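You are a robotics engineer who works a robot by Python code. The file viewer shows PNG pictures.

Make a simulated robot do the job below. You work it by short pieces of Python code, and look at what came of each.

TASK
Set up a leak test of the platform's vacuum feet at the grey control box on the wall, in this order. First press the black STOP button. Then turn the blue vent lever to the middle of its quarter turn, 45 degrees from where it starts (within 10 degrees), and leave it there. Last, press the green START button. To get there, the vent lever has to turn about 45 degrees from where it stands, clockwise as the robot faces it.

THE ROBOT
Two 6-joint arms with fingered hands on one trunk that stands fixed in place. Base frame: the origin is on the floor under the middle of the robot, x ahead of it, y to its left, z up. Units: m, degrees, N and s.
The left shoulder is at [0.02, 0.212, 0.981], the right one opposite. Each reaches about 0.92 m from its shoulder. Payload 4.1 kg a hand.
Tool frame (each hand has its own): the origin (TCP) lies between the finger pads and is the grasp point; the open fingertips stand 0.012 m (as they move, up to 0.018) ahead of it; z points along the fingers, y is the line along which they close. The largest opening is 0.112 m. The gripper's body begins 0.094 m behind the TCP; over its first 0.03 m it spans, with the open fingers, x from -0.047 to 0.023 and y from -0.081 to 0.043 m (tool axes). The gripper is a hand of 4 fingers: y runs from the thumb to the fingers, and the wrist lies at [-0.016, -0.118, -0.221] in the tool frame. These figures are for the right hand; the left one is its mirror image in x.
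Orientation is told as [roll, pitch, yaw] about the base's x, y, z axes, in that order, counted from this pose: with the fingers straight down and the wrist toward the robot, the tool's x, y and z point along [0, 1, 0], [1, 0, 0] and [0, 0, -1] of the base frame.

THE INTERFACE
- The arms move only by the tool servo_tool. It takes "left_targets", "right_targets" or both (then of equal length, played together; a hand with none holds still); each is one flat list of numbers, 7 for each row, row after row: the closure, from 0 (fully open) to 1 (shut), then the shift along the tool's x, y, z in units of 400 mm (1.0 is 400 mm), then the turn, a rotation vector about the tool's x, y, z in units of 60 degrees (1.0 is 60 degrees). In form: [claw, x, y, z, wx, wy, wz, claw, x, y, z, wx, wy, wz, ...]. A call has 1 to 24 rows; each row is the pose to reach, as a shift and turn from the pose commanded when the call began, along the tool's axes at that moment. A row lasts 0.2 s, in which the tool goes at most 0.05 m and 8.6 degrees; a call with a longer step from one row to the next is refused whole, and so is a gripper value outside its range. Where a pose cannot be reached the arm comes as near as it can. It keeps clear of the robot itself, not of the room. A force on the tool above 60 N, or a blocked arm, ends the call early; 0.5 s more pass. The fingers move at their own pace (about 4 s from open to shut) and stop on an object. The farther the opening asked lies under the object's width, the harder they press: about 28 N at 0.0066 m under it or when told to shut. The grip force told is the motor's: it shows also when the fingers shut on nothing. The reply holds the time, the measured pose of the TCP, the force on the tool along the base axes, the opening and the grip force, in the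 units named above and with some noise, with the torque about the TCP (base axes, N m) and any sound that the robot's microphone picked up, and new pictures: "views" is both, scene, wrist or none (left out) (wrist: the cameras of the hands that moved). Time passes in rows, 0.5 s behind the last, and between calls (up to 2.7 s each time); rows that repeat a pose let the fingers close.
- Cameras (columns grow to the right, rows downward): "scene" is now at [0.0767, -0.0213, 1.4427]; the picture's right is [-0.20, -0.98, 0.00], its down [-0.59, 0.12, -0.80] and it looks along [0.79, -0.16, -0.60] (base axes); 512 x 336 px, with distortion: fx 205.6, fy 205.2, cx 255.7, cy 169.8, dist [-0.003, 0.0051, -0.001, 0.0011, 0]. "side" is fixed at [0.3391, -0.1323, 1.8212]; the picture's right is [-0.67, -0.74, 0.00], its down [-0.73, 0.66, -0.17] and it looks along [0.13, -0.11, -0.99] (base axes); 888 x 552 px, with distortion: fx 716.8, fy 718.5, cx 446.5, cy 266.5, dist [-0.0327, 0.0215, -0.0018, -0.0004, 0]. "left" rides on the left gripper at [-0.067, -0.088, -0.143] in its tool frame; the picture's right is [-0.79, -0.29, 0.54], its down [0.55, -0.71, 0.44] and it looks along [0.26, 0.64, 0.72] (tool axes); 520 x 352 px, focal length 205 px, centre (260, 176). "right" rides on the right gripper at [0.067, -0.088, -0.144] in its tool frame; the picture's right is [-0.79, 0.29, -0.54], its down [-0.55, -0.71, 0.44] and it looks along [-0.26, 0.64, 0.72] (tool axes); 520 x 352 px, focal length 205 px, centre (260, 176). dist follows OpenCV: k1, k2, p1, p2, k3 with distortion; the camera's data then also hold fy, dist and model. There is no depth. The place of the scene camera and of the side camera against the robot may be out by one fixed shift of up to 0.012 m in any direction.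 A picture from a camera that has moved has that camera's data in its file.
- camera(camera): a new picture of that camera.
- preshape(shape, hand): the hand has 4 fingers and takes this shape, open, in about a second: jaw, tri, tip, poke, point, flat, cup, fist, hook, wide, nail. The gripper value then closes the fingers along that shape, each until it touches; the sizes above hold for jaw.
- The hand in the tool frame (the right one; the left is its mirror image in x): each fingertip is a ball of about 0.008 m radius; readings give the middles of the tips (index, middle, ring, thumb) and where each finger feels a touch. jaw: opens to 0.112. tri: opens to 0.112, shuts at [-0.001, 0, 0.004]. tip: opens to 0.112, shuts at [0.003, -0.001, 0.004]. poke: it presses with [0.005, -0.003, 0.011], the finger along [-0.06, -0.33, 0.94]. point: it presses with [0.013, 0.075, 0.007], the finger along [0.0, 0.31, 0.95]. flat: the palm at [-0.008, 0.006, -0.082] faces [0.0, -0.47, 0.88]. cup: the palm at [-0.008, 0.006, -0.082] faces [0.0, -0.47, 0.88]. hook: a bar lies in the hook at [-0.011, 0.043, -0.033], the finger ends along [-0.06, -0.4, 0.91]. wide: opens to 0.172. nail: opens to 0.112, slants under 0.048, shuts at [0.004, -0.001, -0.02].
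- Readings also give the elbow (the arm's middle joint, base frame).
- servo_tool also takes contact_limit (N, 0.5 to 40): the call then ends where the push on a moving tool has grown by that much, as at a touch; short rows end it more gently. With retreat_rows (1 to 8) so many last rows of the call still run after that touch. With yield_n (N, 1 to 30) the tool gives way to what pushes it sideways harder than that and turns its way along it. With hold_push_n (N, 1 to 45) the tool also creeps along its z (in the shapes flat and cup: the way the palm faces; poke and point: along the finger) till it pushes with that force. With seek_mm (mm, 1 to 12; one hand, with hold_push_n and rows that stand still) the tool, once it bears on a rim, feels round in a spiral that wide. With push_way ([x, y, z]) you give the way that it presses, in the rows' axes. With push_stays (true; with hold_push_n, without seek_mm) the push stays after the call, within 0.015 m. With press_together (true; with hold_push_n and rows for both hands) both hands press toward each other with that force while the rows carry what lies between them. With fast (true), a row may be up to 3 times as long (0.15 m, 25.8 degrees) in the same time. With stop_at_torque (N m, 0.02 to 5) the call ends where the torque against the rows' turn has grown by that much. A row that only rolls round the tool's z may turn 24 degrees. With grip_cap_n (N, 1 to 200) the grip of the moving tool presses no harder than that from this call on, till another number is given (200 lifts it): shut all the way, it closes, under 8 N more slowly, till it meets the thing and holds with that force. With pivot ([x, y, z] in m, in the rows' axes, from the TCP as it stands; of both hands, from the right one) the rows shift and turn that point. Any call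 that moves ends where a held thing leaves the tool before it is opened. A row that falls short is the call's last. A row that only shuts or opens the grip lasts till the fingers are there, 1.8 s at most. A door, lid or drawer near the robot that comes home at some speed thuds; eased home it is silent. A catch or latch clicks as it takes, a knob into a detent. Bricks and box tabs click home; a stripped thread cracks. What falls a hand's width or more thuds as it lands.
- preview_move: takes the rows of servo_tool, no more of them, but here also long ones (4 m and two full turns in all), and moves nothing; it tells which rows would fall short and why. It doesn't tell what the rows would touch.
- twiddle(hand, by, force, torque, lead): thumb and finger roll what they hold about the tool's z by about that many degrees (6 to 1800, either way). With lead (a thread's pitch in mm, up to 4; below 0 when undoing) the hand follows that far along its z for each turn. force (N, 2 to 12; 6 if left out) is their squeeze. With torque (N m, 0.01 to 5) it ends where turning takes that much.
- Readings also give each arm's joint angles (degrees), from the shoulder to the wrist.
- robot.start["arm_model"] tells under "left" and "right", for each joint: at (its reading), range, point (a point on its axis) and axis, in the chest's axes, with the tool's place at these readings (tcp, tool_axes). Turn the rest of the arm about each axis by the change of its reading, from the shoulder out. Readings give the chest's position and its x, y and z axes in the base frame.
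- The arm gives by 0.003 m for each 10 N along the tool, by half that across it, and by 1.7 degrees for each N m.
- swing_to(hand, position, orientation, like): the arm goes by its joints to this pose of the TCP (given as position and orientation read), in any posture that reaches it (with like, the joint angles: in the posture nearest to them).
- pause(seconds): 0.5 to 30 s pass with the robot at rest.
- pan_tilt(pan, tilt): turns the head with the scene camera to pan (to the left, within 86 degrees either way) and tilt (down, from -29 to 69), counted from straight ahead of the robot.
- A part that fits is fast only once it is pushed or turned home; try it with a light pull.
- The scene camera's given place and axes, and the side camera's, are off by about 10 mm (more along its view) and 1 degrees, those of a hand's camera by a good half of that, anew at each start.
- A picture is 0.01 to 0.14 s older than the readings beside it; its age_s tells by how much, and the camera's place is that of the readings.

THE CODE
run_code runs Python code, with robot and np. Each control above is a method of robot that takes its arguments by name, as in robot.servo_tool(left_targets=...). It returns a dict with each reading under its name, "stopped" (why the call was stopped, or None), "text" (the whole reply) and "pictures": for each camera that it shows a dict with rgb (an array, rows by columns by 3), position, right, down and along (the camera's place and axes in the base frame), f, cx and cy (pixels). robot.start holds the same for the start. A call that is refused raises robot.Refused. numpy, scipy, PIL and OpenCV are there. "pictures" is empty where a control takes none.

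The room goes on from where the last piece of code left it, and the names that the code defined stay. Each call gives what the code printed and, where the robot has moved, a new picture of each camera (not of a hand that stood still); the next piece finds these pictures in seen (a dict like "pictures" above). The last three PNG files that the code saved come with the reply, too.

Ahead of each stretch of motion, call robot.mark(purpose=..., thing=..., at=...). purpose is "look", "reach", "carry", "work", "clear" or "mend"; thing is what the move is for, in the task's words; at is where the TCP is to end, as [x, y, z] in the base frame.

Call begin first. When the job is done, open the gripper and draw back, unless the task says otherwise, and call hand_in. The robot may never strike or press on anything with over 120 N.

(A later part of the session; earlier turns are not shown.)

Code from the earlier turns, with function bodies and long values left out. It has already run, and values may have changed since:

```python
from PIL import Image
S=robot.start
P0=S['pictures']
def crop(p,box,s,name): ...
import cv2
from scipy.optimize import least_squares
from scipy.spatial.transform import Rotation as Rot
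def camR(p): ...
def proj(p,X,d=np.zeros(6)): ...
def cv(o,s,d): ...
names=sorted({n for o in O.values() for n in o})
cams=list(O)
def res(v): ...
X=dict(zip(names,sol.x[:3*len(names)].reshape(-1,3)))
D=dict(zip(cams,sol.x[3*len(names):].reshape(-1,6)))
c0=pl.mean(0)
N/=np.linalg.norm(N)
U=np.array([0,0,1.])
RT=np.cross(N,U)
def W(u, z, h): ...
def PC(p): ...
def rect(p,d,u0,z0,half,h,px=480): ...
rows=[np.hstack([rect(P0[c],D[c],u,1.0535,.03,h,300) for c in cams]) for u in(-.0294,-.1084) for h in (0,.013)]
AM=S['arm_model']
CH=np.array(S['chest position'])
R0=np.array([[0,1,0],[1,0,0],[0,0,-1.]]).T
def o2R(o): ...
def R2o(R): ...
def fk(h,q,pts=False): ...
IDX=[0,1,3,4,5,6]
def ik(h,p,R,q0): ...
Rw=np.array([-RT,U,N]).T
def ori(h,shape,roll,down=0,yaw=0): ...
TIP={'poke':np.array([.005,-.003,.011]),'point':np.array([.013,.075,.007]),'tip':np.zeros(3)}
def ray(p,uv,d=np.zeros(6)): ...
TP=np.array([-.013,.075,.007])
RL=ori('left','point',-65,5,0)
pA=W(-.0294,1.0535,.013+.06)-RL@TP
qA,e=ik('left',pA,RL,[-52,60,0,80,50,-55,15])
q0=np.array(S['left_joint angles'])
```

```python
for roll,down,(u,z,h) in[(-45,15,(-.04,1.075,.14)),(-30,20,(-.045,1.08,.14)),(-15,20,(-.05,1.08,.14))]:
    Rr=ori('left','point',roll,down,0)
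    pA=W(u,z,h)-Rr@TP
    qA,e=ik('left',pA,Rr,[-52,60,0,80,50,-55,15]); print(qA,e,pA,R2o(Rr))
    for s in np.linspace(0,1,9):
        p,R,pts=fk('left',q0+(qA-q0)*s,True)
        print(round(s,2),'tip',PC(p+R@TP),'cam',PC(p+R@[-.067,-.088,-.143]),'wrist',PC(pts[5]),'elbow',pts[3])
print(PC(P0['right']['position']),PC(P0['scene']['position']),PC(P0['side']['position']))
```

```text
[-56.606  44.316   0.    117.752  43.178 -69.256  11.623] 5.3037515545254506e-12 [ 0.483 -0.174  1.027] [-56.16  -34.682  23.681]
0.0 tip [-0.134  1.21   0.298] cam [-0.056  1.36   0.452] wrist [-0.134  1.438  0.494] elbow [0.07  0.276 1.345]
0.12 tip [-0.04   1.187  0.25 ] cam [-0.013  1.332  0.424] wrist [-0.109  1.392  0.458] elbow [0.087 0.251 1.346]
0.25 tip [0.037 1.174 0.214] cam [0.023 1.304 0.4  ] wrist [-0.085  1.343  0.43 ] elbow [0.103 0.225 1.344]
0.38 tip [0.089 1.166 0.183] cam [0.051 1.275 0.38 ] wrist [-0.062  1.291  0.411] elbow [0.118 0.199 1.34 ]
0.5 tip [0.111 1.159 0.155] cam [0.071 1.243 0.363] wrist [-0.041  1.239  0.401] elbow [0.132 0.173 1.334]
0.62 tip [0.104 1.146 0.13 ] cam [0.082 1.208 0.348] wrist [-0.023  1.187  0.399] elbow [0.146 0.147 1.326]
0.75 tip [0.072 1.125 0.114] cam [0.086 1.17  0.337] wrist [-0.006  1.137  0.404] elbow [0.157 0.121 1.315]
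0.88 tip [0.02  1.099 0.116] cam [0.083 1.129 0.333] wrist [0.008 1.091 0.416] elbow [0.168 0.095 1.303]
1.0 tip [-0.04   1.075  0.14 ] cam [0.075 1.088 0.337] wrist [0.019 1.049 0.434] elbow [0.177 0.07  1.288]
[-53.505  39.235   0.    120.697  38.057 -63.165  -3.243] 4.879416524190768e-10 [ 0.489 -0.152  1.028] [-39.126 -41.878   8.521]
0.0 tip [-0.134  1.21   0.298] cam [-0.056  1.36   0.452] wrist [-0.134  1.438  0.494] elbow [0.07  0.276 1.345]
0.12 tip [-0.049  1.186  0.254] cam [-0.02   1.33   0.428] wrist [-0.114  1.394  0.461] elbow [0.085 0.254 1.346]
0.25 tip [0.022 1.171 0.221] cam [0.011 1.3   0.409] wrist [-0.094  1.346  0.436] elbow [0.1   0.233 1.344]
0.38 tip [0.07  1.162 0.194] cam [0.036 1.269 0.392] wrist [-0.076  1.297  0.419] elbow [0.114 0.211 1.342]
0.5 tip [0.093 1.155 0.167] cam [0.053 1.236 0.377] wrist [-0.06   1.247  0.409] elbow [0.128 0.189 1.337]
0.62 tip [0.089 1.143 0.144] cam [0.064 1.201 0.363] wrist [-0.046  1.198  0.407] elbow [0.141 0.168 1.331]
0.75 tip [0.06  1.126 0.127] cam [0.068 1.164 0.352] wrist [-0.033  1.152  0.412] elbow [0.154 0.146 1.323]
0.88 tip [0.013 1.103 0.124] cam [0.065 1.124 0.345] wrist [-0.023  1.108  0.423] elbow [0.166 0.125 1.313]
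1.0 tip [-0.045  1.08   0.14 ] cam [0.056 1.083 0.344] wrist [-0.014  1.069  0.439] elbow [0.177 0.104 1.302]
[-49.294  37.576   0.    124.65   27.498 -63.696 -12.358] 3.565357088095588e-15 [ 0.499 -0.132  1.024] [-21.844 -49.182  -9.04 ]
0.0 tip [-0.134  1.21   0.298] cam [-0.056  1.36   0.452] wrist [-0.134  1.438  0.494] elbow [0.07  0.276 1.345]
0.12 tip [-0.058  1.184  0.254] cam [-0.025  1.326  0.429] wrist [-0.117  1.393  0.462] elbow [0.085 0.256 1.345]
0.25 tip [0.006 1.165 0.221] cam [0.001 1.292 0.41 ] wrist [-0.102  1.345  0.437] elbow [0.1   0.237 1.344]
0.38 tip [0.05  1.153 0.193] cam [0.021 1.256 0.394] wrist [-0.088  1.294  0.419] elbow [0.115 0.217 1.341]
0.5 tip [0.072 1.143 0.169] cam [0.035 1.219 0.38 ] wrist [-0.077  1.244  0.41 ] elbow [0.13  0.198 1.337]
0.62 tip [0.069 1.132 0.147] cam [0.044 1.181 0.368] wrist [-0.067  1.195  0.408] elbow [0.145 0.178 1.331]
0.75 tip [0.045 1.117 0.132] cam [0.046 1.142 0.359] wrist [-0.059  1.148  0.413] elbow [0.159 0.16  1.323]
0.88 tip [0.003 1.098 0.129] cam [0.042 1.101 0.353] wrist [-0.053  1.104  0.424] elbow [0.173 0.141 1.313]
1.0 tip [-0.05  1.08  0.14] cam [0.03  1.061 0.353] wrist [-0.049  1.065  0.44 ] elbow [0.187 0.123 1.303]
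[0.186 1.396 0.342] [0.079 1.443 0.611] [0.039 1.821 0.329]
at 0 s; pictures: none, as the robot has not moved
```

```python
RA=ori('left','point',-40,15,0)
pA=W(-.035,1.07,.125)-RA@TP
qA,e=ik('left',pA,RA,[-52,60,0,80,50,-55,15]); print(qA,e)
print(min(PC((lambda r:r[0]+r[1]@TP)(fk('left',q0+(qA-q0)*s)))[2] for s in np.linspace(0,1,21)))
robot.mark(purpose='reach',thing='black STOP button',at=[float(x) for x in pA])
r=robot.preshape(shape='point',hand='left'); print(r['text'])
r=robot.swing_to(hand='left',position=[float(x) for x in pA],orientation=[float(x) for x in R2o(RA)],like=[float(x) for x in qA]); print(r['text'])
```

```text
[-55.213  46.386   0.    116.106  39.92  -69.571   8.133] 1.0638781414358166e-11
0.10168160345232227
t: 1.6
left_position: [0.3909, 0.0403, 1.2177]
left_orientation: [0.0, -0.1, -22.4]
left_force: [0.7, 0.2, -0.8]
left_moment: [-0.02, -0.01, -0.02]
left_grip_width: 0.0
left_gripper_force: 0.1
left_shape: point
left_fingertips: [[-0.0126, 0.0759, -0.0028], [0.0104, -0.022, -0.0419], [0.0263, -0.0261, -0.0475], [-0.0196, 0.0357, -0.0299]]
left_joint angles: [-52.6, 7.1, 0.0, 91.2, -31.7, 65.8, 33.2]
left_elbow: [0.0725, 0.2759, 1.3453]
right_position: [0.3054, -0.3491, 1.2519]
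right_orientation: [-0.1, 0.0, -22.4]
right_force: [0.1, -0.1, 0.2]
right_moment: [0.0, 0.04, -0.04]
right_grip_width: 0.1115
right_gripper_force: 0.0
right_shape: jaw
right_fingertips: [[0.012, 0.0624, 0.0042], [-0.0109, 0.0636, 0.004], [-0.0345, 0.0641, 0.0004], [0.0002, -0.064, 0.0022]]
right_joint angles: [-35.6, -18.1, 0.0, 96.9, -46.3, 88.0, 47.7]
right_elbow: [-0.0488, -0.3827, 1.3051]
chest position: [0.0, -0.0, 0.9797]
chest axes: [[1.0, 0.0, 0.0], [0.0, 1.0, 0.0], [0.0, 0.0, 1.0]]
head pan, tilt: [-11.3, 36.7]
t: 5.2
left_position: [0.496, -0.1815, 1.0184]
left_orientation: [-52.6, -38.4, 20.2]
left_force: [-1.2, -0.7, 0.4]
left_moment: [-0.01, 0.02, -0.01]
left_grip_width: 0.1054
left_gripper_force: 0.1
left_shape: point
left_fingertips: [[-0.0132, 0.0735, -0.0013], [0.0109, -0.0241, -0.0502], [0.027, -0.0279, -0.0558], [-0.0199, 0.0343, -0.0304]]
left_joint angles: [-55.1, 46.5, 0.0, 116.2, 39.8, -69.5, 8.4]
left_elbow: [0.1906, 0.0662, 1.2802]
right_position: [0.3054, -0.3491, 1.2519]
right_orientation: [-0.1, 0.0, -22.4]
right_force: [0.3, 0.3, -0.1]
right_moment: [-0.04, 0.03, -0.05]
right_grip_width: 0.1115
right_gripper_force: 0.1
right_shape: jaw
right_fingertips: [[0.012, 0.0624, 0.0042], [-0.0109, 0.0636, 0.004], [-0.0345, 0.0641, 0.0004], [0.0002, -0.064, 0.0022]]
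right_joint angles: [-35.6, -18.1, 0.0, 97.0, -46.3, 88.0, 47.7]
right_elbow: [-0.0488, -0.3827, 1.3051]
chest position: [0.0, -0.0, 0.9797]
chest axes: [[1.0, 0.0, 0.0], [0.0, 1.0, 0.0], [0.0, 0.0, 1.0]]
head pan, tilt: [-11.3, 36.7]
at 5 s; pictures: scene, left, side
```

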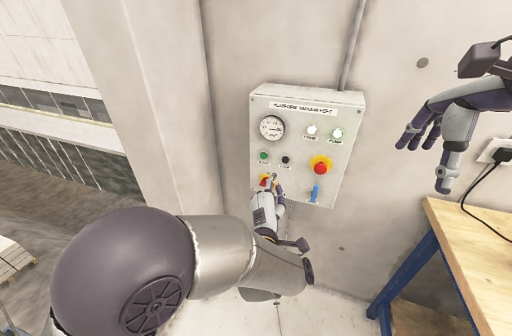

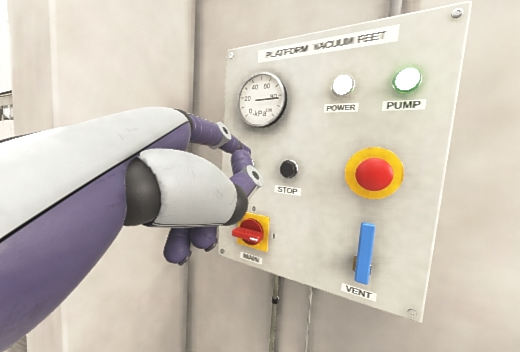

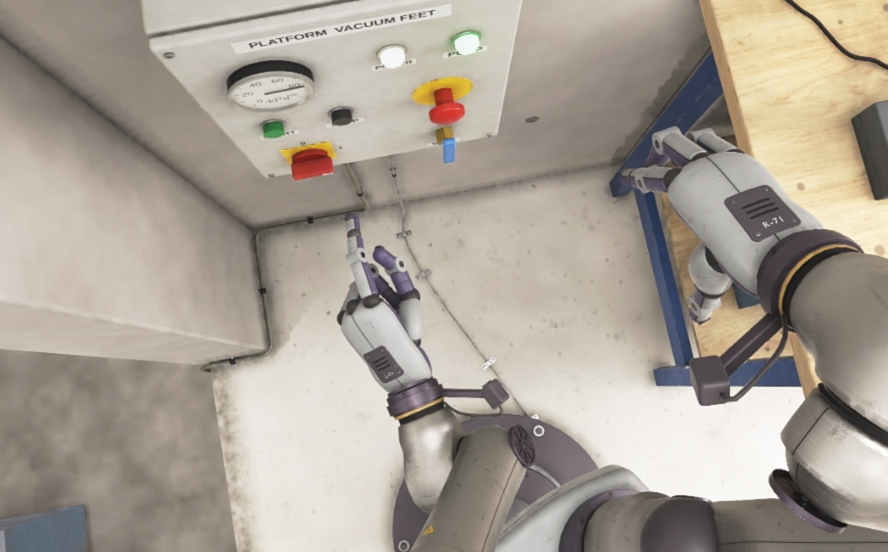

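```python
r1=r
P1=dict(seen); rr=robot.camera(camera='right'); P1['right']=rr['pictures']['right']
print(rr.keys())
def tipw(r): return np.array(r['left_position'])+o2R(r['left_orientation'])@np.array(r['left_fingertips'][0])
t1=tipw(r1); print(PC(t1))
for c in cams: print(c,proj(P1[c],t1,D[c]))
for n in names: print(n,(proj(P1['left'],X[n],D['left'])[0]-(210,0))*4)
crop(P1['left'],(210,0,480,330),4,'a.png')
def zoomat(p,d,Xw,half=15,px=480,rad=.008):
    uv=proj(p,Xw,d)[0]; s=px/(2*half)
    im=Image.fromarray(p['rgb']).transform((px,px),Image.EXTENT,(uv[0]-half,uv[1]-half,uv[0]+half,uv[1]+half),Image.BICUBIC)
    im=np.array(im); rp=rad*p['f']/((Xw-p['position'])@p['along'])*s
    cv2.circle(im,(px//2,px//2),int(rp),(0,255,0),1); return im
Image.fromarray(np.hstack([zoomat(P1[c],D[c],t1,h) for c,h in(('scene',15),('side',25),('right',15))])).save('b.png')
```

```text
dict_keys(['stopped', 'text', 'taken', 'pictures'])
[-0.036  1.073  0.132]
scene [[274.164 175.564]]
side [[351.725 219.215]]
right [[111.282  97.136]]
left [[244.849 155.041]]
aBL [191.497 251.504]
aBR [759.754 156.233]
aTL [195.484 202.053]
aTR [768.4    90.746]
black [309.886 678.201]
estop [660.619 695.162]
green [136.462 662.527]
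lb [ 608.299 1138.026]
lt [636.654 913.791]
sBL [  48.933 1014.747]
sBR [ 811.204 1253.567]
sTL [ 84.068 221.202]
sTR [990.598  60.401]
yel [655.988 690.955]
at 5 s; pictures: a.png, b.png
```

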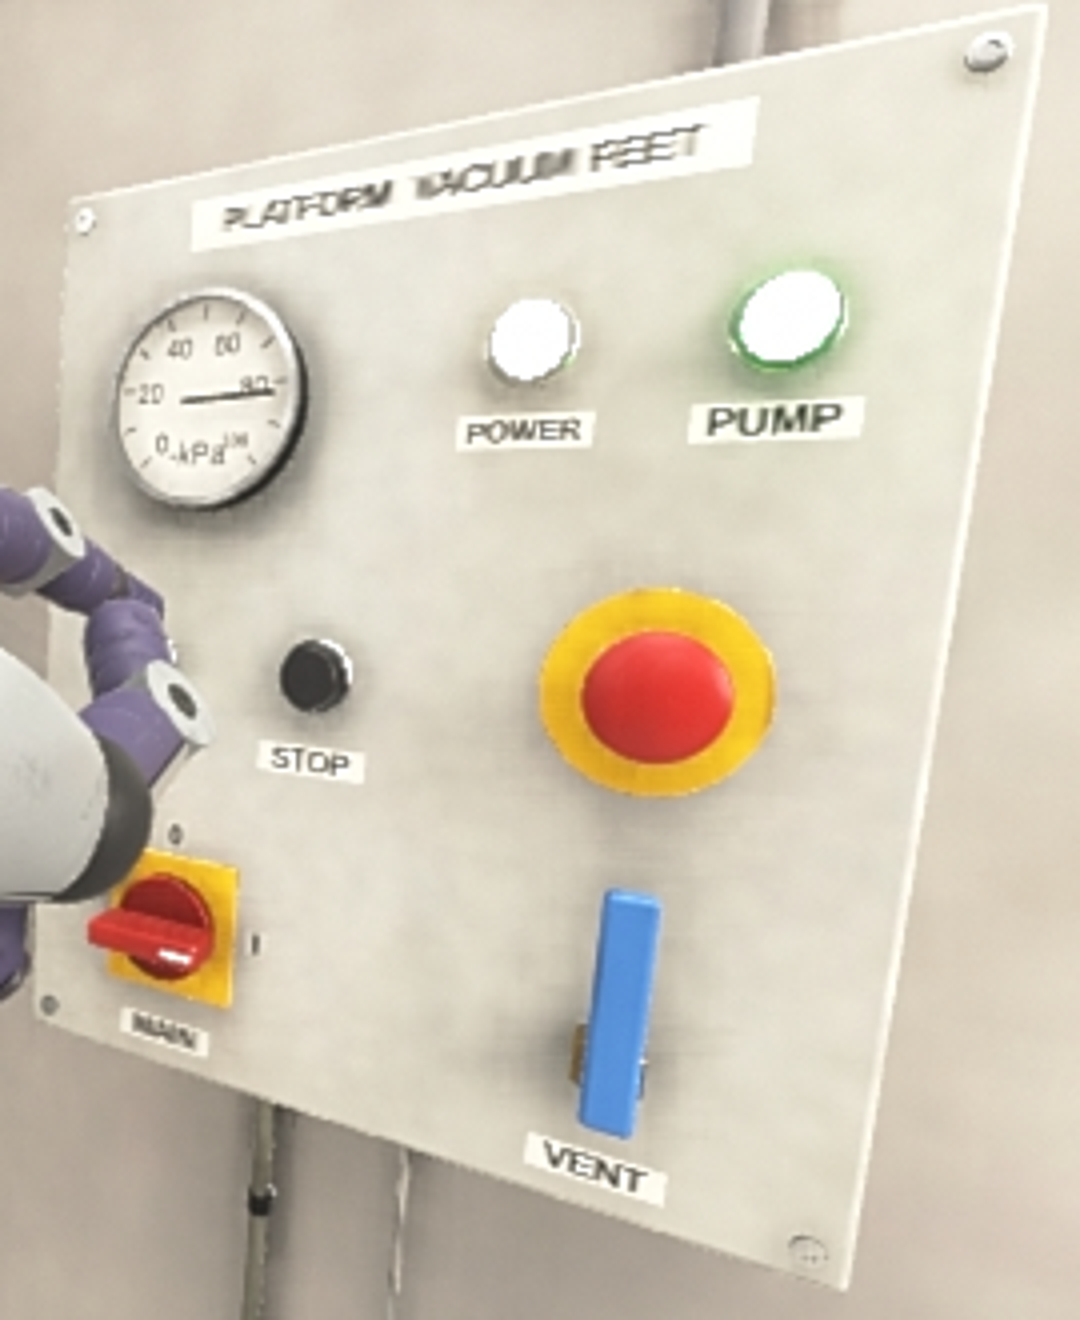

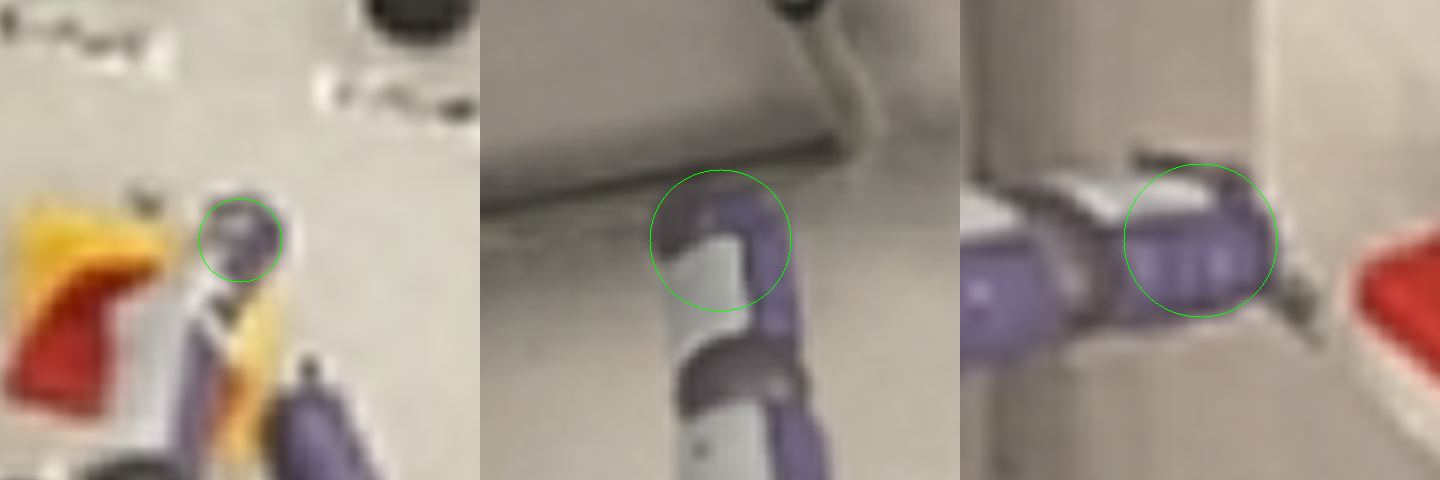

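```python
from scipy.spatial.transform import Slerp
BC=np.array([-.0132,.0735,-.0013])   # middle of the index tip
def rows_from(cmd,poses):
    p0,Rc=cmd; out=[]
    for b,R in poses:
        p=b-R@BC
        out+=[0.]+list(Rc.T@(p-p0)/.4)+list(np.degrees(Rot.from_matrix(Rc.T@R).as_rotvec())/60)
    return [float(x) for x in out]
def tcp(pose): return [float(x) for x in pose[0]-pose[1]@BC]
def meas(r): return (np.array(r['left_position']),o2R(r['left_orientation']))
def show(r):
    F=np.array(r['left_force'])
    print('t',r['t'],'stopped',r['stopped'],'tip',PC(tipw(r)).round(4).tolist(),'F(u,z,h)',np.array([F@RT,F[2],-F@N]),'finger',r['left_fingertips'][0],r['left_joint angles'])
    print([l for l in r['text'].split('\n') if not l.startswith(('right_','chest','head','t:','left_pos','left_ori','left_joint','left_elbow','left_fingertips','left_shape','left_grip'))])
def go(poses,**k):
    global cmd
    r=robot.servo_tool(left_targets=rows_from(cmd,poses),**k)
    cmd=meas(r) if r['stopped'] else (np.array(tcp(poses[-1])),poses[-1][1])
    show(r); return r
cmd=(pA,RA)
RS=ori('left','point',-50,5,0)
uS,zS=-.0294,1.0537
b0=pA+RA@BC; b1=W(uS,zS,.013+.008+.008)
sl=Slerp([0,1],Rot.from_matrix([RA,RS]))
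ss=[.12,.34,.58,.79,.93,1]
press=[(W(uS,zS,h),RS) for h in np.arange(.027,.0105,-.002)]
robot.mark(purpose='reach',thing='black STOP button',at=tcp((b1,RS)))
r=go([(b0+(b1-b0)*s,sl(s).as_matrix()) for s in ss])
if not r['stopped']:
    robot.mark(purpose='work',thing='black STOP button',at=tcp(press[-1]))
    r=go(press,contact_limit=12)
```

```text
t 6.8 stopped None tip [-0.0306, 1.0531, 0.0289] F(u,z,h) [ 0.874 -0.4   -0.294] finger [-0.0127, 0.0724, -0.0002] [-50.7, 63.7, 0.0, 90.1, 35.4, -69.1, 16.3]
['left_force: [-0.2, -0.9, -0.4]', 'left_moment: [0.0, -0.02, -0.03]', "left joints allow a turn about the tool's z of: [200.0, -120.0]"]
t 9.1 stopped None tip [-0.0289, 1.0521, 0.0117] F(u,z,h) [-0.339 -2.     6.398] finger [-0.0127, 0.0724, -0.0002] [-50.2, 65.8, 0.0, 85.0, 35.7, -67.2, 14.7]
['left_force: [-5.3, 3.6, -2.0]', 'left_moment: [-0.22, -0.26, 0.28]', 'left_touch: [[-0.0185, 0.079, 0.0033], -, -, -]', "left joints allow a turn about the tool's z of: [200.0, -120.0]", 'heard: click']
at 9 s; pictures: scene, left, side
```

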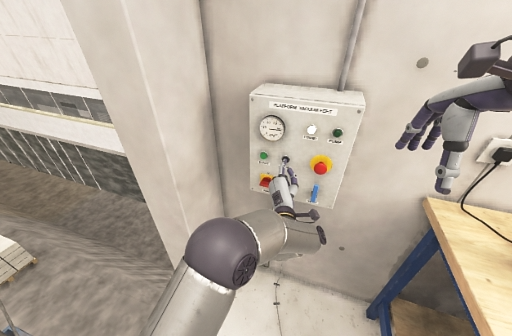

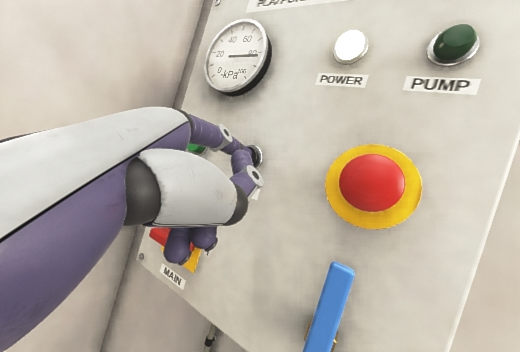

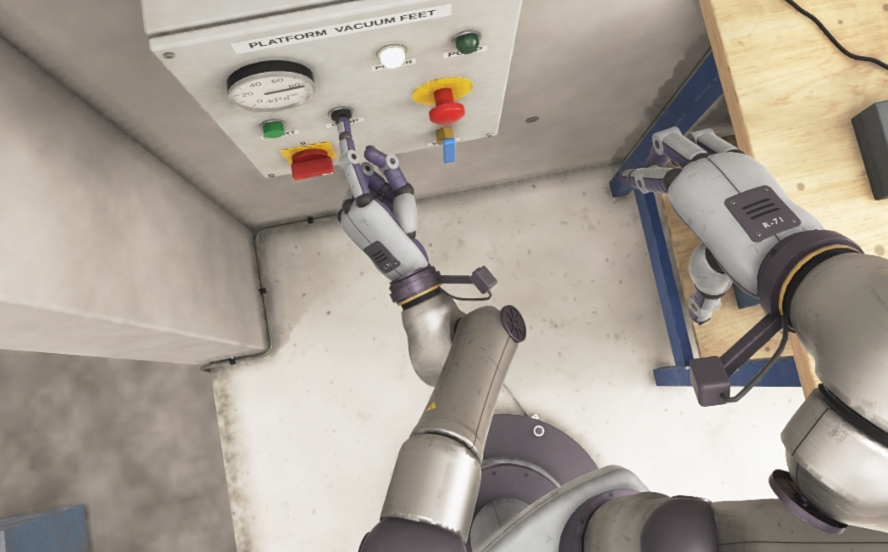

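```python
r2=r; P2=dict(seen); P2['right']=robot.camera(camera='right')['pictures']['right']
crop(P2['left'],(280,130,440,352),5,'a.png')
t2=tipw(r2)
Image.fromarray(np.hstack([zoomat(P2[c],D[c],t2,h) for c,h in(('scene',15),('side',25),('right',15))])).save('b.png')
```

```text
at 9 s; pictures: a.png, b.png
```

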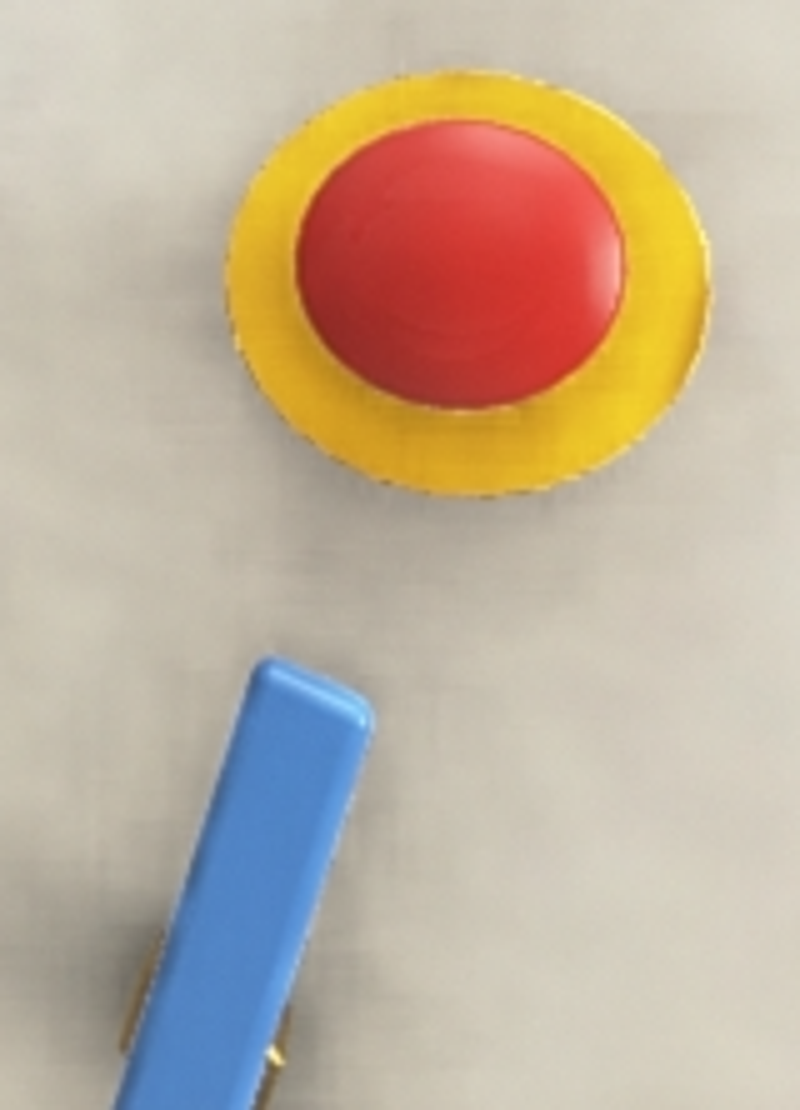

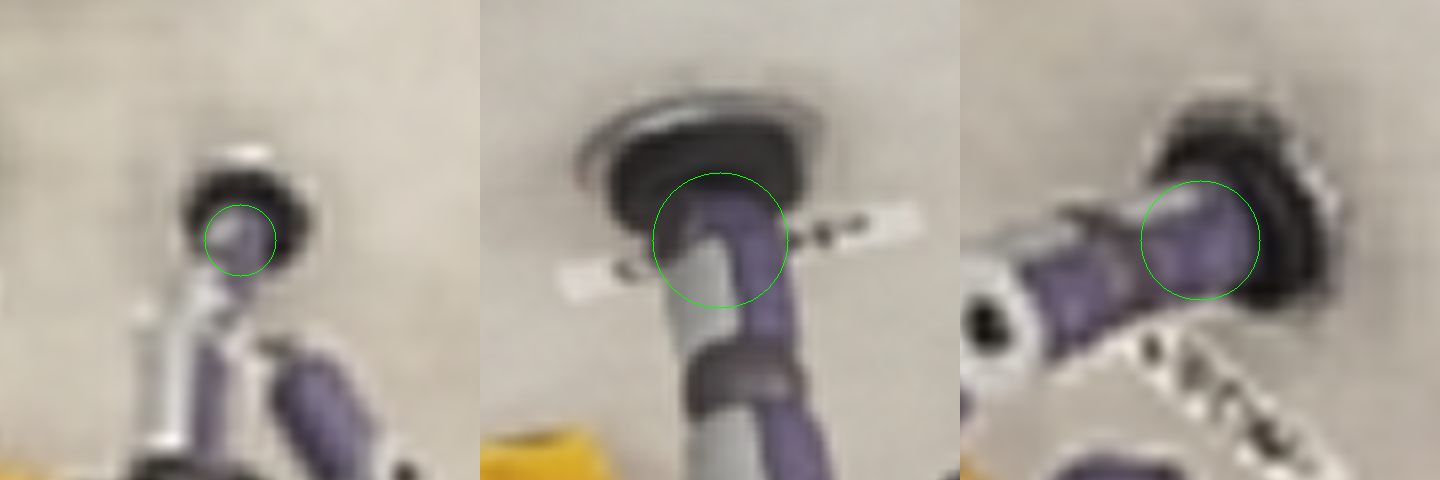

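```python
uP,zP=.0895,.930
def lev(th,r=.052,off=.0155,h=.030):
    t=np.radians(th)
    return W(uP+r*np.sin(t)-off*np.cos(t), zP+r*np.cos(t)+off*np.sin(t), h)
def Rr(roll): return ori('left','point',roll,5,0)
way=[(-.0294,1.0535,.024),(-.021,1.046,.038),(.004,1.025,.044),(.033,1.001,.041),(.055,.986,.034),(.066,.982,.030)]
reach=[(W(*w),Rr(a)) for w,a in zip(way,[-50,-52,-56,-60,-63,-65])]
ths=np.arange(-3,45.1,3)
arc=[(lev(t),Rr(-65+20*max(t,0)/45)) for t in ths]
pv=robot.preview_move(left_targets=rows_from(cmd,reach+arc)); print(pv['text'])
for b,R in (reach[-1],arc[-1]): 
    q,e=ik('left',b-R@BC,R,r2['left_joint angles']); print(q,e,'thumb',PC(b-R@BC+R@np.array(r2['left_fingertips'][3]))); assert e<1e-3
robot.mark(purpose='reach',thing='blue vent lever',at=tcp(reach[-1]))
r=go(reach)
if not r['stopped'] and np.linalg.norm(r['left_force'])<4:
    robot.mark(purpose='work',thing='blue vent lever',at=tcp(arc[-1]))
    r=go(arc,contact_limit=20)
```

```text
every row is in reach
left fingertips at the last pose, as now bent (base frame): [[0.555, -0.353, 0.977], [0.465, -0.342, 0.913], [0.464, -0.329, 0.901], [0.507, -0.353, 0.966]]
[-60.521  77.104   0.     73.643  50.893 -68.559  22.976] 2.464132528161709e-10 thumb [0.094 0.98  0.07 ]
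[-62.347  81.804   0.     71.285  45.477 -72.464   7.491] 1.1274512029324321e-14 thumb [0.14  0.966 0.071]
t 10.6 stopped None tip [0.0673, 0.9795, 0.0279] F(u,z,h) [-0.734  0.3    0.911] finger [-0.0127, 0.0724, -0.0002] [-60.5, 77.7, 0.0, 73.1, 50.8, -68.9, 23.0]
['left_force: [-0.4, 1.1, 0.3]', 'left_moment: [0.02, 0.01, -0.02]', "left joints allow a turn about the tool's z of: [210.0, -110.0]"]
t 14.5 stopped None tip [0.1138, 0.9784, 0.0296] F(u,z,h) [-2.985  0.4   -0.299] finger [-0.0127, 0.0724, -0.0002] [-62.3, 81.7, 0.0, 71.1, 45.8, -72.3, 7.7]
['left_force: [1.8, 2.4, 0.4]', 'left_moment: [-0.14, 0.07, 0.1]', 'left_touch: [[-0.0141, 0.0643, -0.0042], -, -, -]', "left joints allow a turn about the tool's z of: [180.0, -140.0]"]
at 15 s; pictures: scene, left, side
```

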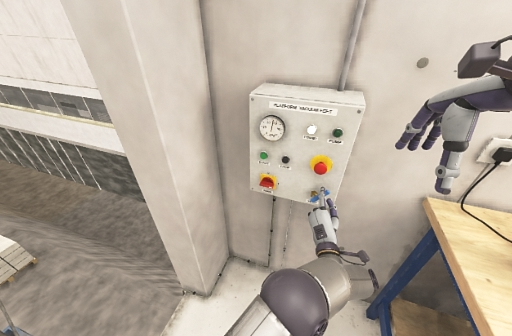

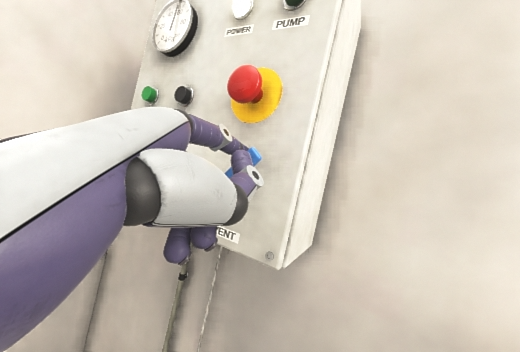

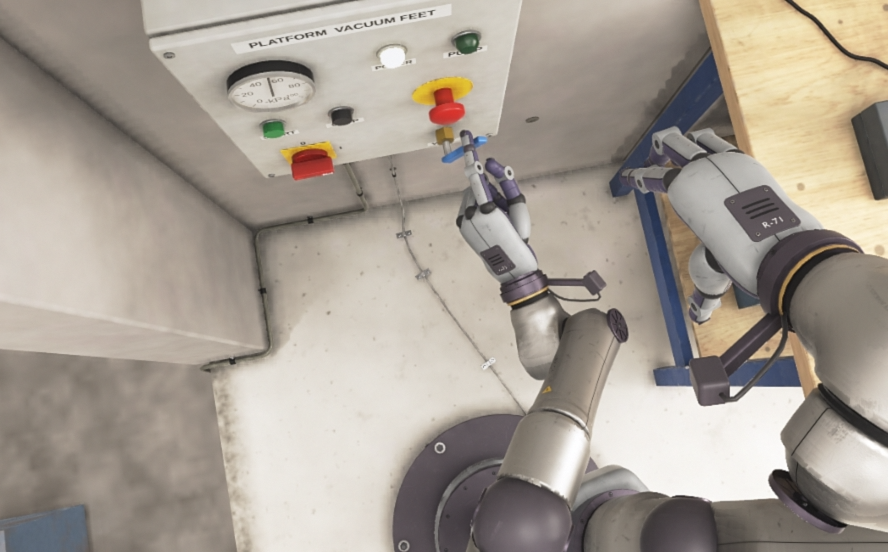

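```python
r3=r; P3=dict(seen); P3['right']=robot.camera(camera='right')['pictures']['right']
def levang(p,d):
    half=.07;px=420
    g=(np.arange(px)+.5)/px*2*half-half
    uu,zz=np.meshgrid(.1095+g,.96-g)
    Xw=np.array([c0[0],c0[1],0])+uu.reshape(-1,1)*RT+zz.reshape(-1,1)*U-N*.040
    uv=(proj(p,Xw,d)-.5).astype(np.float32).reshape(px,px,2)
    im=cv2.remap(np.ascontiguousarray(p['rgb']),uv[...,0],uv[...,1],cv2.INTER_CUBIC)
    f=im.astype(int); m=(f[...,2]-f[...,0]>60)&(f[...,1]-f[...,0]>20)
    pts=np.c_[uu[m],zz[m]]
    a=None
    if len(pts)>50:
        v=np.linalg.svd(pts-pts.mean(0),full_matrices=False)[2][0]; v*=np.sign(v[1]); a=round(float(np.degrees(np.arctan2(v[0],v[1]))),1)
    o=np.array([(uP-.1095+half),(.96-zP+half)])/2/half*px
    for th in(35,45,55):
        e=o+280*np.array([np.sin(np.radians(th)),-np.cos(np.radians(th))]); cv2.line(im,tuple(map(int,o)),tuple(map(int,e)),(255,0,0) if th==45 else (0,0,0),1)
    return a,im
out=[levang(P3[c],D[c]) for c in cams]; print(cams,[o[0] for o in out],[levang(P0[c],D[c])[0] for c in cams])
Image.fromarray(np.vstack([np.hstack([o[1] for o in out[:2]]),np.hstack([o[1] for o in out[2:]])])).save('a.png')
```

```text
['scene', 'side', 'right', 'left'] [38.6, 39.7, 42.2, 47.3] [0.2, -0.2, -0.1, -0.3]
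at 17 s; pictures: a.png
```

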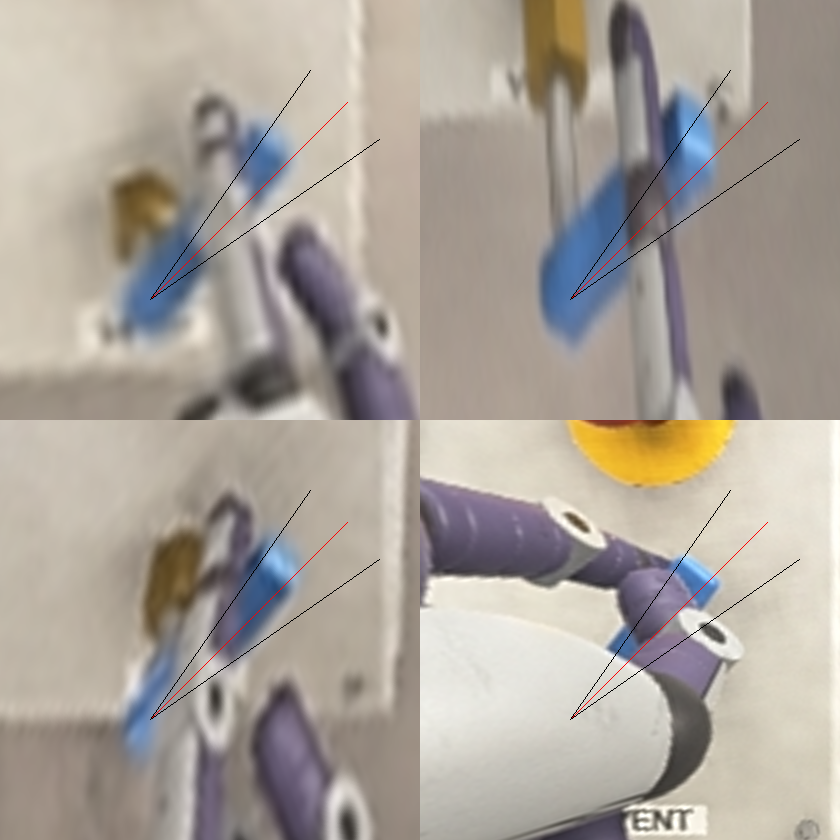

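```python
uG,zG=-.1084,1.0543
RG=Rr(-45)
way=[(.111,.982,.039),(.103,.988,.060),(.075,.997,.073),(.035,1.01,.076),(-.008,1.024,.072),(-.05,1.037,.064),(-.085,1.048,.052),(-.103,1.053,.039),(uG,zG,.029)]
path=[(W(*w),RG) for w in way]
robot.mark(purpose='reach',thing='green START button',at=tcp(path[-1]))
r=go(path,views='both')
P4={c:robot.camera(camera=c)['pictures'][c] for c in cams}
out=[levang(P4[c],D[c]) for c in cams]; print(cams,[o[0] for o in out])
Image.fromarray(np.vstack([np.hstack([o[1] for o in out[:2]]),np.hstack([o[1] for o in out[2:]])])).save('a.png')
```

```text
t 19.2 stopped None tip [-0.1093, 1.0518, 0.0269] F(u,z,h) [ 0.119 -0.5   -0.189] finger [-0.0127, 0.0724, -0.0002] [-41.2, 60.2, 0.0, 96.6, 23.1, -70.2, 17.6]
['left_force: [0.1, -0.2, -0.5]', 'left_moment: [-0.03, -0.01, -0.01]', "left joints allow a turn about the tool's z of: [200.0, -120.0]"]
['scene', 'side', 'right', 'left'] [37.4, 37.3, 38.6, None]
at 21 s; pictures: scene, left, side, a.png
```

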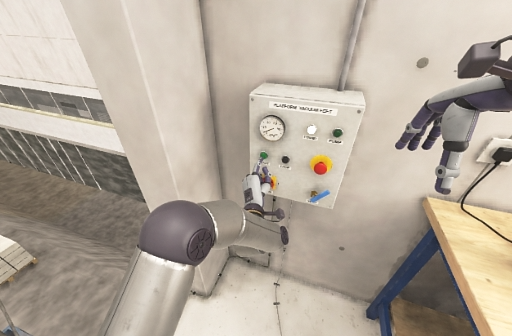

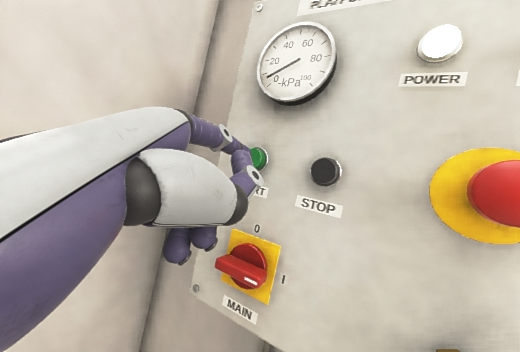

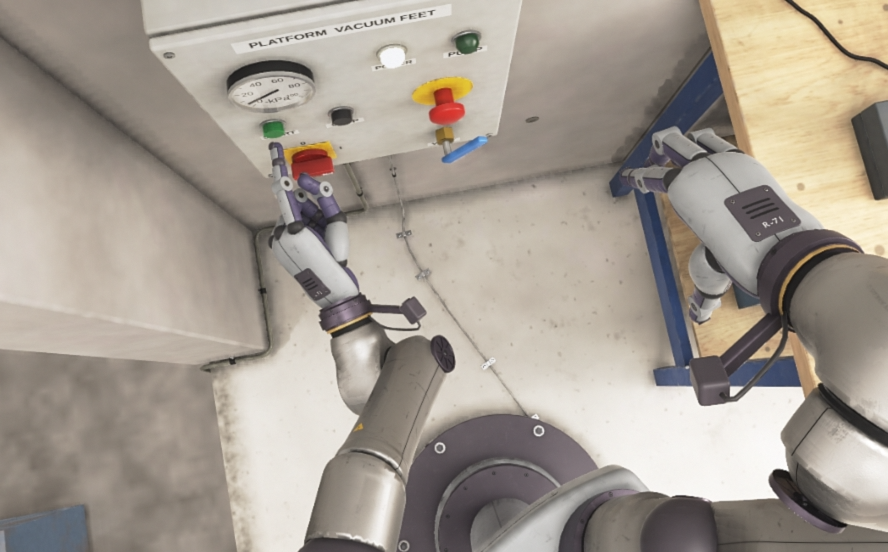

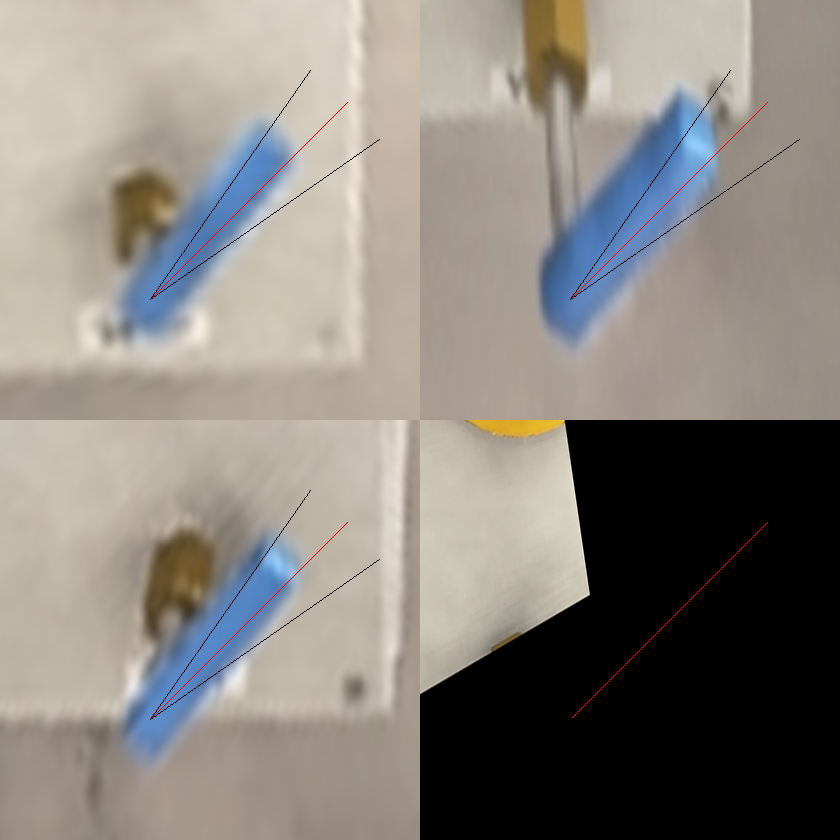

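```python
from scipy.ndimage import map_coordinates
def avgpic(c,n=4):
    ps=[robot.camera(camera=c)['pictures'][c] for _ in range(n)]
    p=dict(ps[0]); p['rgb']=np.mean([q['rgb'] for q in ps],0); return p
def edges(p,d,th):
    t=np.radians(th); a=np.array([np.sin(t),np.cos(t)]); b=np.array([np.cos(t),-np.sin(t)])
    f=np.asarray(p['rgb'],float); B=f[...,2]-f[...,0]
    ws=np.arange(-.035,.03,.0002); rs=np.arange(.022,.062,.002); rs2=np.arange(.0,.058,.002); out=[]
    for side,rr_ in((0,rs),(1,rs2)):
        E=[]
        for r_ in rr_:
            q=np.array([uP,zP])+r_*a+ws[:,None]*b
            uv=proj(p,np.array([W(x,y,.040) for x,y in q]),d)-.5
            s=map_coordinates(B,[uv[:,1],uv[:,0]],order=3); i=np.where(s>40)[0]
            E.append(ws[i[0]] if side==0 else ws[i[-1]])
        out.append(round(th+float(np.degrees(np.arctan(np.polyfit(rr_,E,1)[0]))),1))
    return out
for c in('scene','side','right'):
    print(c,'now',edges(avgpic(c),D[c],40),'start',edges(P0[c],D[c],0))
```

```text
scene now [35.5, 38.6] start [-0.5, 0.2]
side now [40.6, 40.4] start [-0.4, 1.0]
right now [39.7, 39.4] start [-0.4, -0.5]
at 22 s; pictures: none, as the robot has not moved
```

```python
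press=[(W(uG,zG+.001,h),RG) for h in np.arange(.027,.0105,-.002)]
robot.mark(purpose='work',thing='green START button',at=tcp(press[-1]))
r=go(press,contact_limit=12)
```

```text
t 24.3 stopped None tip [-0.1078, 1.053, 0.0128] F(u,z,h) [-0.289 -0.6    5.901] finger [-0.0127, 0.0724, -0.0002] [-41.1, 61.9, 0.0, 92.1, 23.7, -68.2, 16.4]
['left_force: [-4.9, 3.3, -0.6]', 'left_moment: [-0.14, -0.25, 0.23]', 'left_touch: [[-0.0177, 0.0794, 0.0041], -, -, -]', "left joints allow a turn about the tool's z of: [200.0, -120.0]", 'heard: click']
at 24 s; pictures: scene, left, side
```

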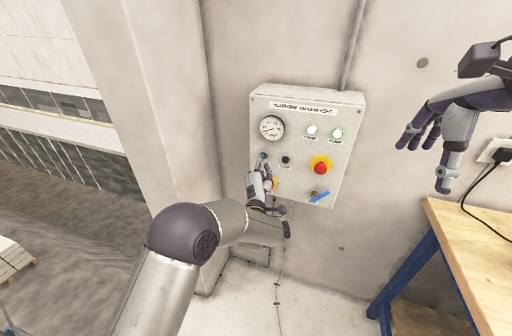

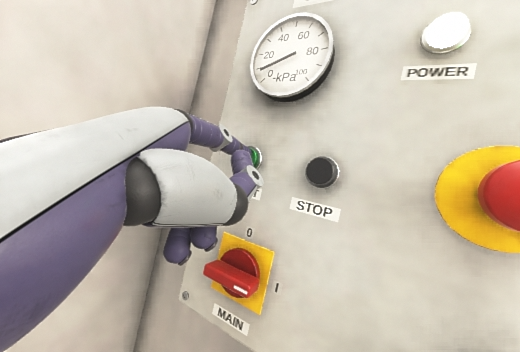

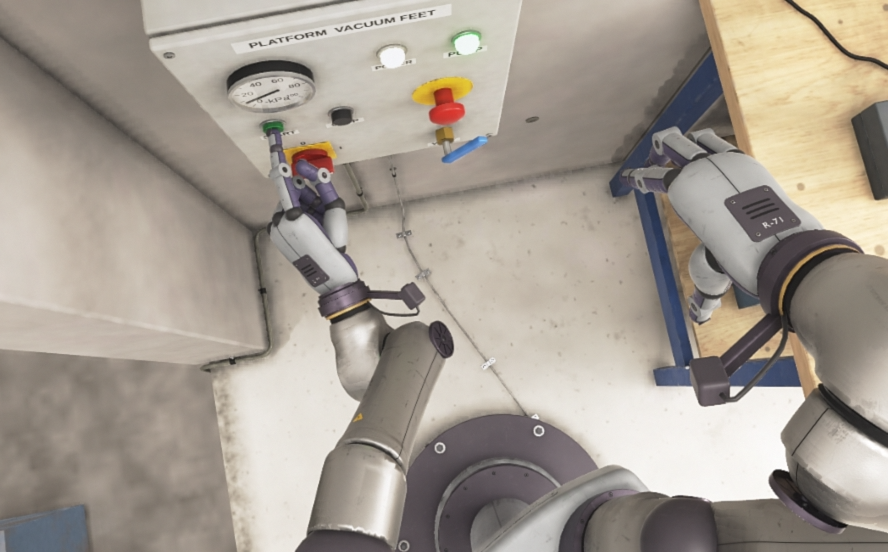

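```python
RE=ori('left','point',-42,18,0)
b0=press[-1][0]; b1=W(uG,1.085,.165); sl=Slerp([0,1],Rot.from_matrix([RG,RE]))
back=[(W(uG,zG+.001,.027),RG)]+[(b0+(b1-b0)*s,sl(s).as_matrix()) for s in(.3,.54,.76,.92,1)]
print(robot.preview_move(left_targets=rows_from(cmd,back))['text'])
robot.mark(purpose='clear',thing='green START button',at=tcp(back[-1]))
r=go(back)
for c in('side','right','left'):
    print(c,'now',edges(avgpic(c,2),D[c],40),'start',edges(P0[c],D[c],0))
```

```text
every row is in reach
left fingertips at the last pose, as now bent (base frame): [[0.555, -0.092, 1.084], [0.456, -0.071, 1.038], [0.454, -0.056, 1.03], [0.506, -0.09, 1.081]]
t 28.2 stopped None tip [-0.1084, 1.0838, 0.165] F(u,z,h) [-0.135 -0.3    0.549] finger [-0.0127, 0.0724, -0.0002] [-48.5, 35.8, 0.0, 125.6, 35.2, -64.9, 9.7]
['left_force: [-0.4, 0.4, -0.3]', 'left_moment: [-0.02, -0.01, 0.01]', "left joints allow a turn about the tool's z of: [190.0, -130.0]"]
side now [40.8, 40.4] start [-0.4, 1.0]
right now [40.2, 39.3] start [-0.4, -0.5]
left now [38.8, 38.9] start [-1.1, 0.3]
at 29 s; pictures: scene, left, side
```

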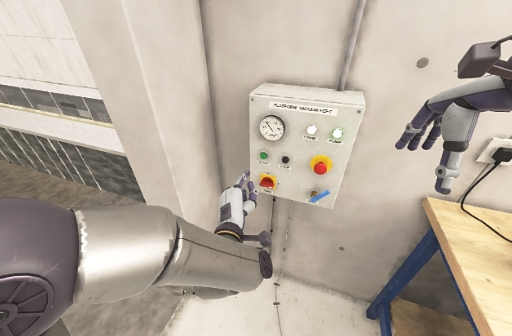

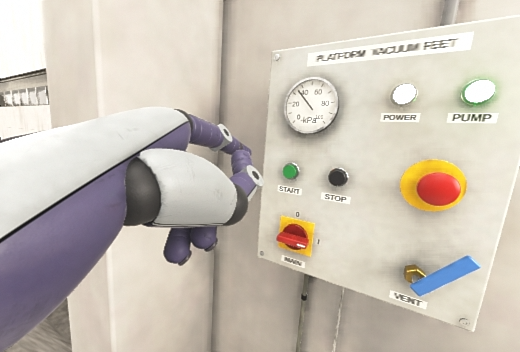

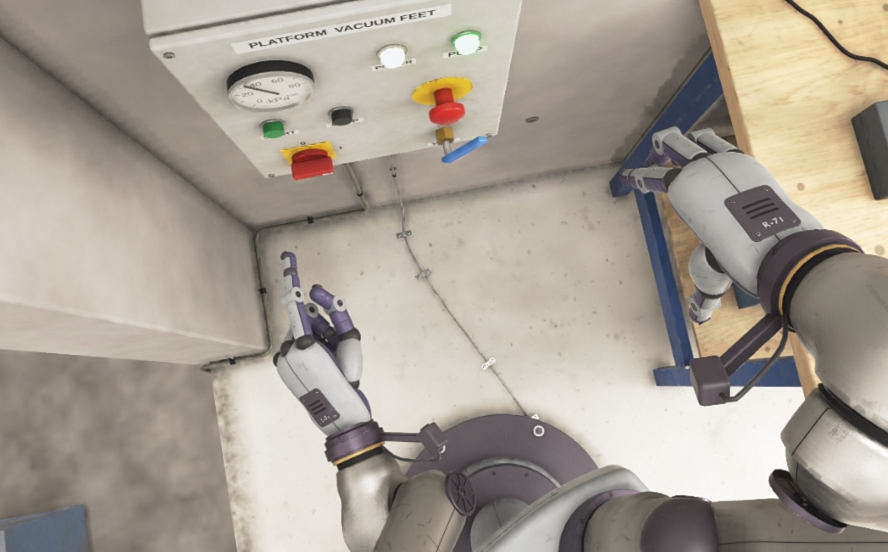

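Request:
hand_in()

```text
Handed in.
```

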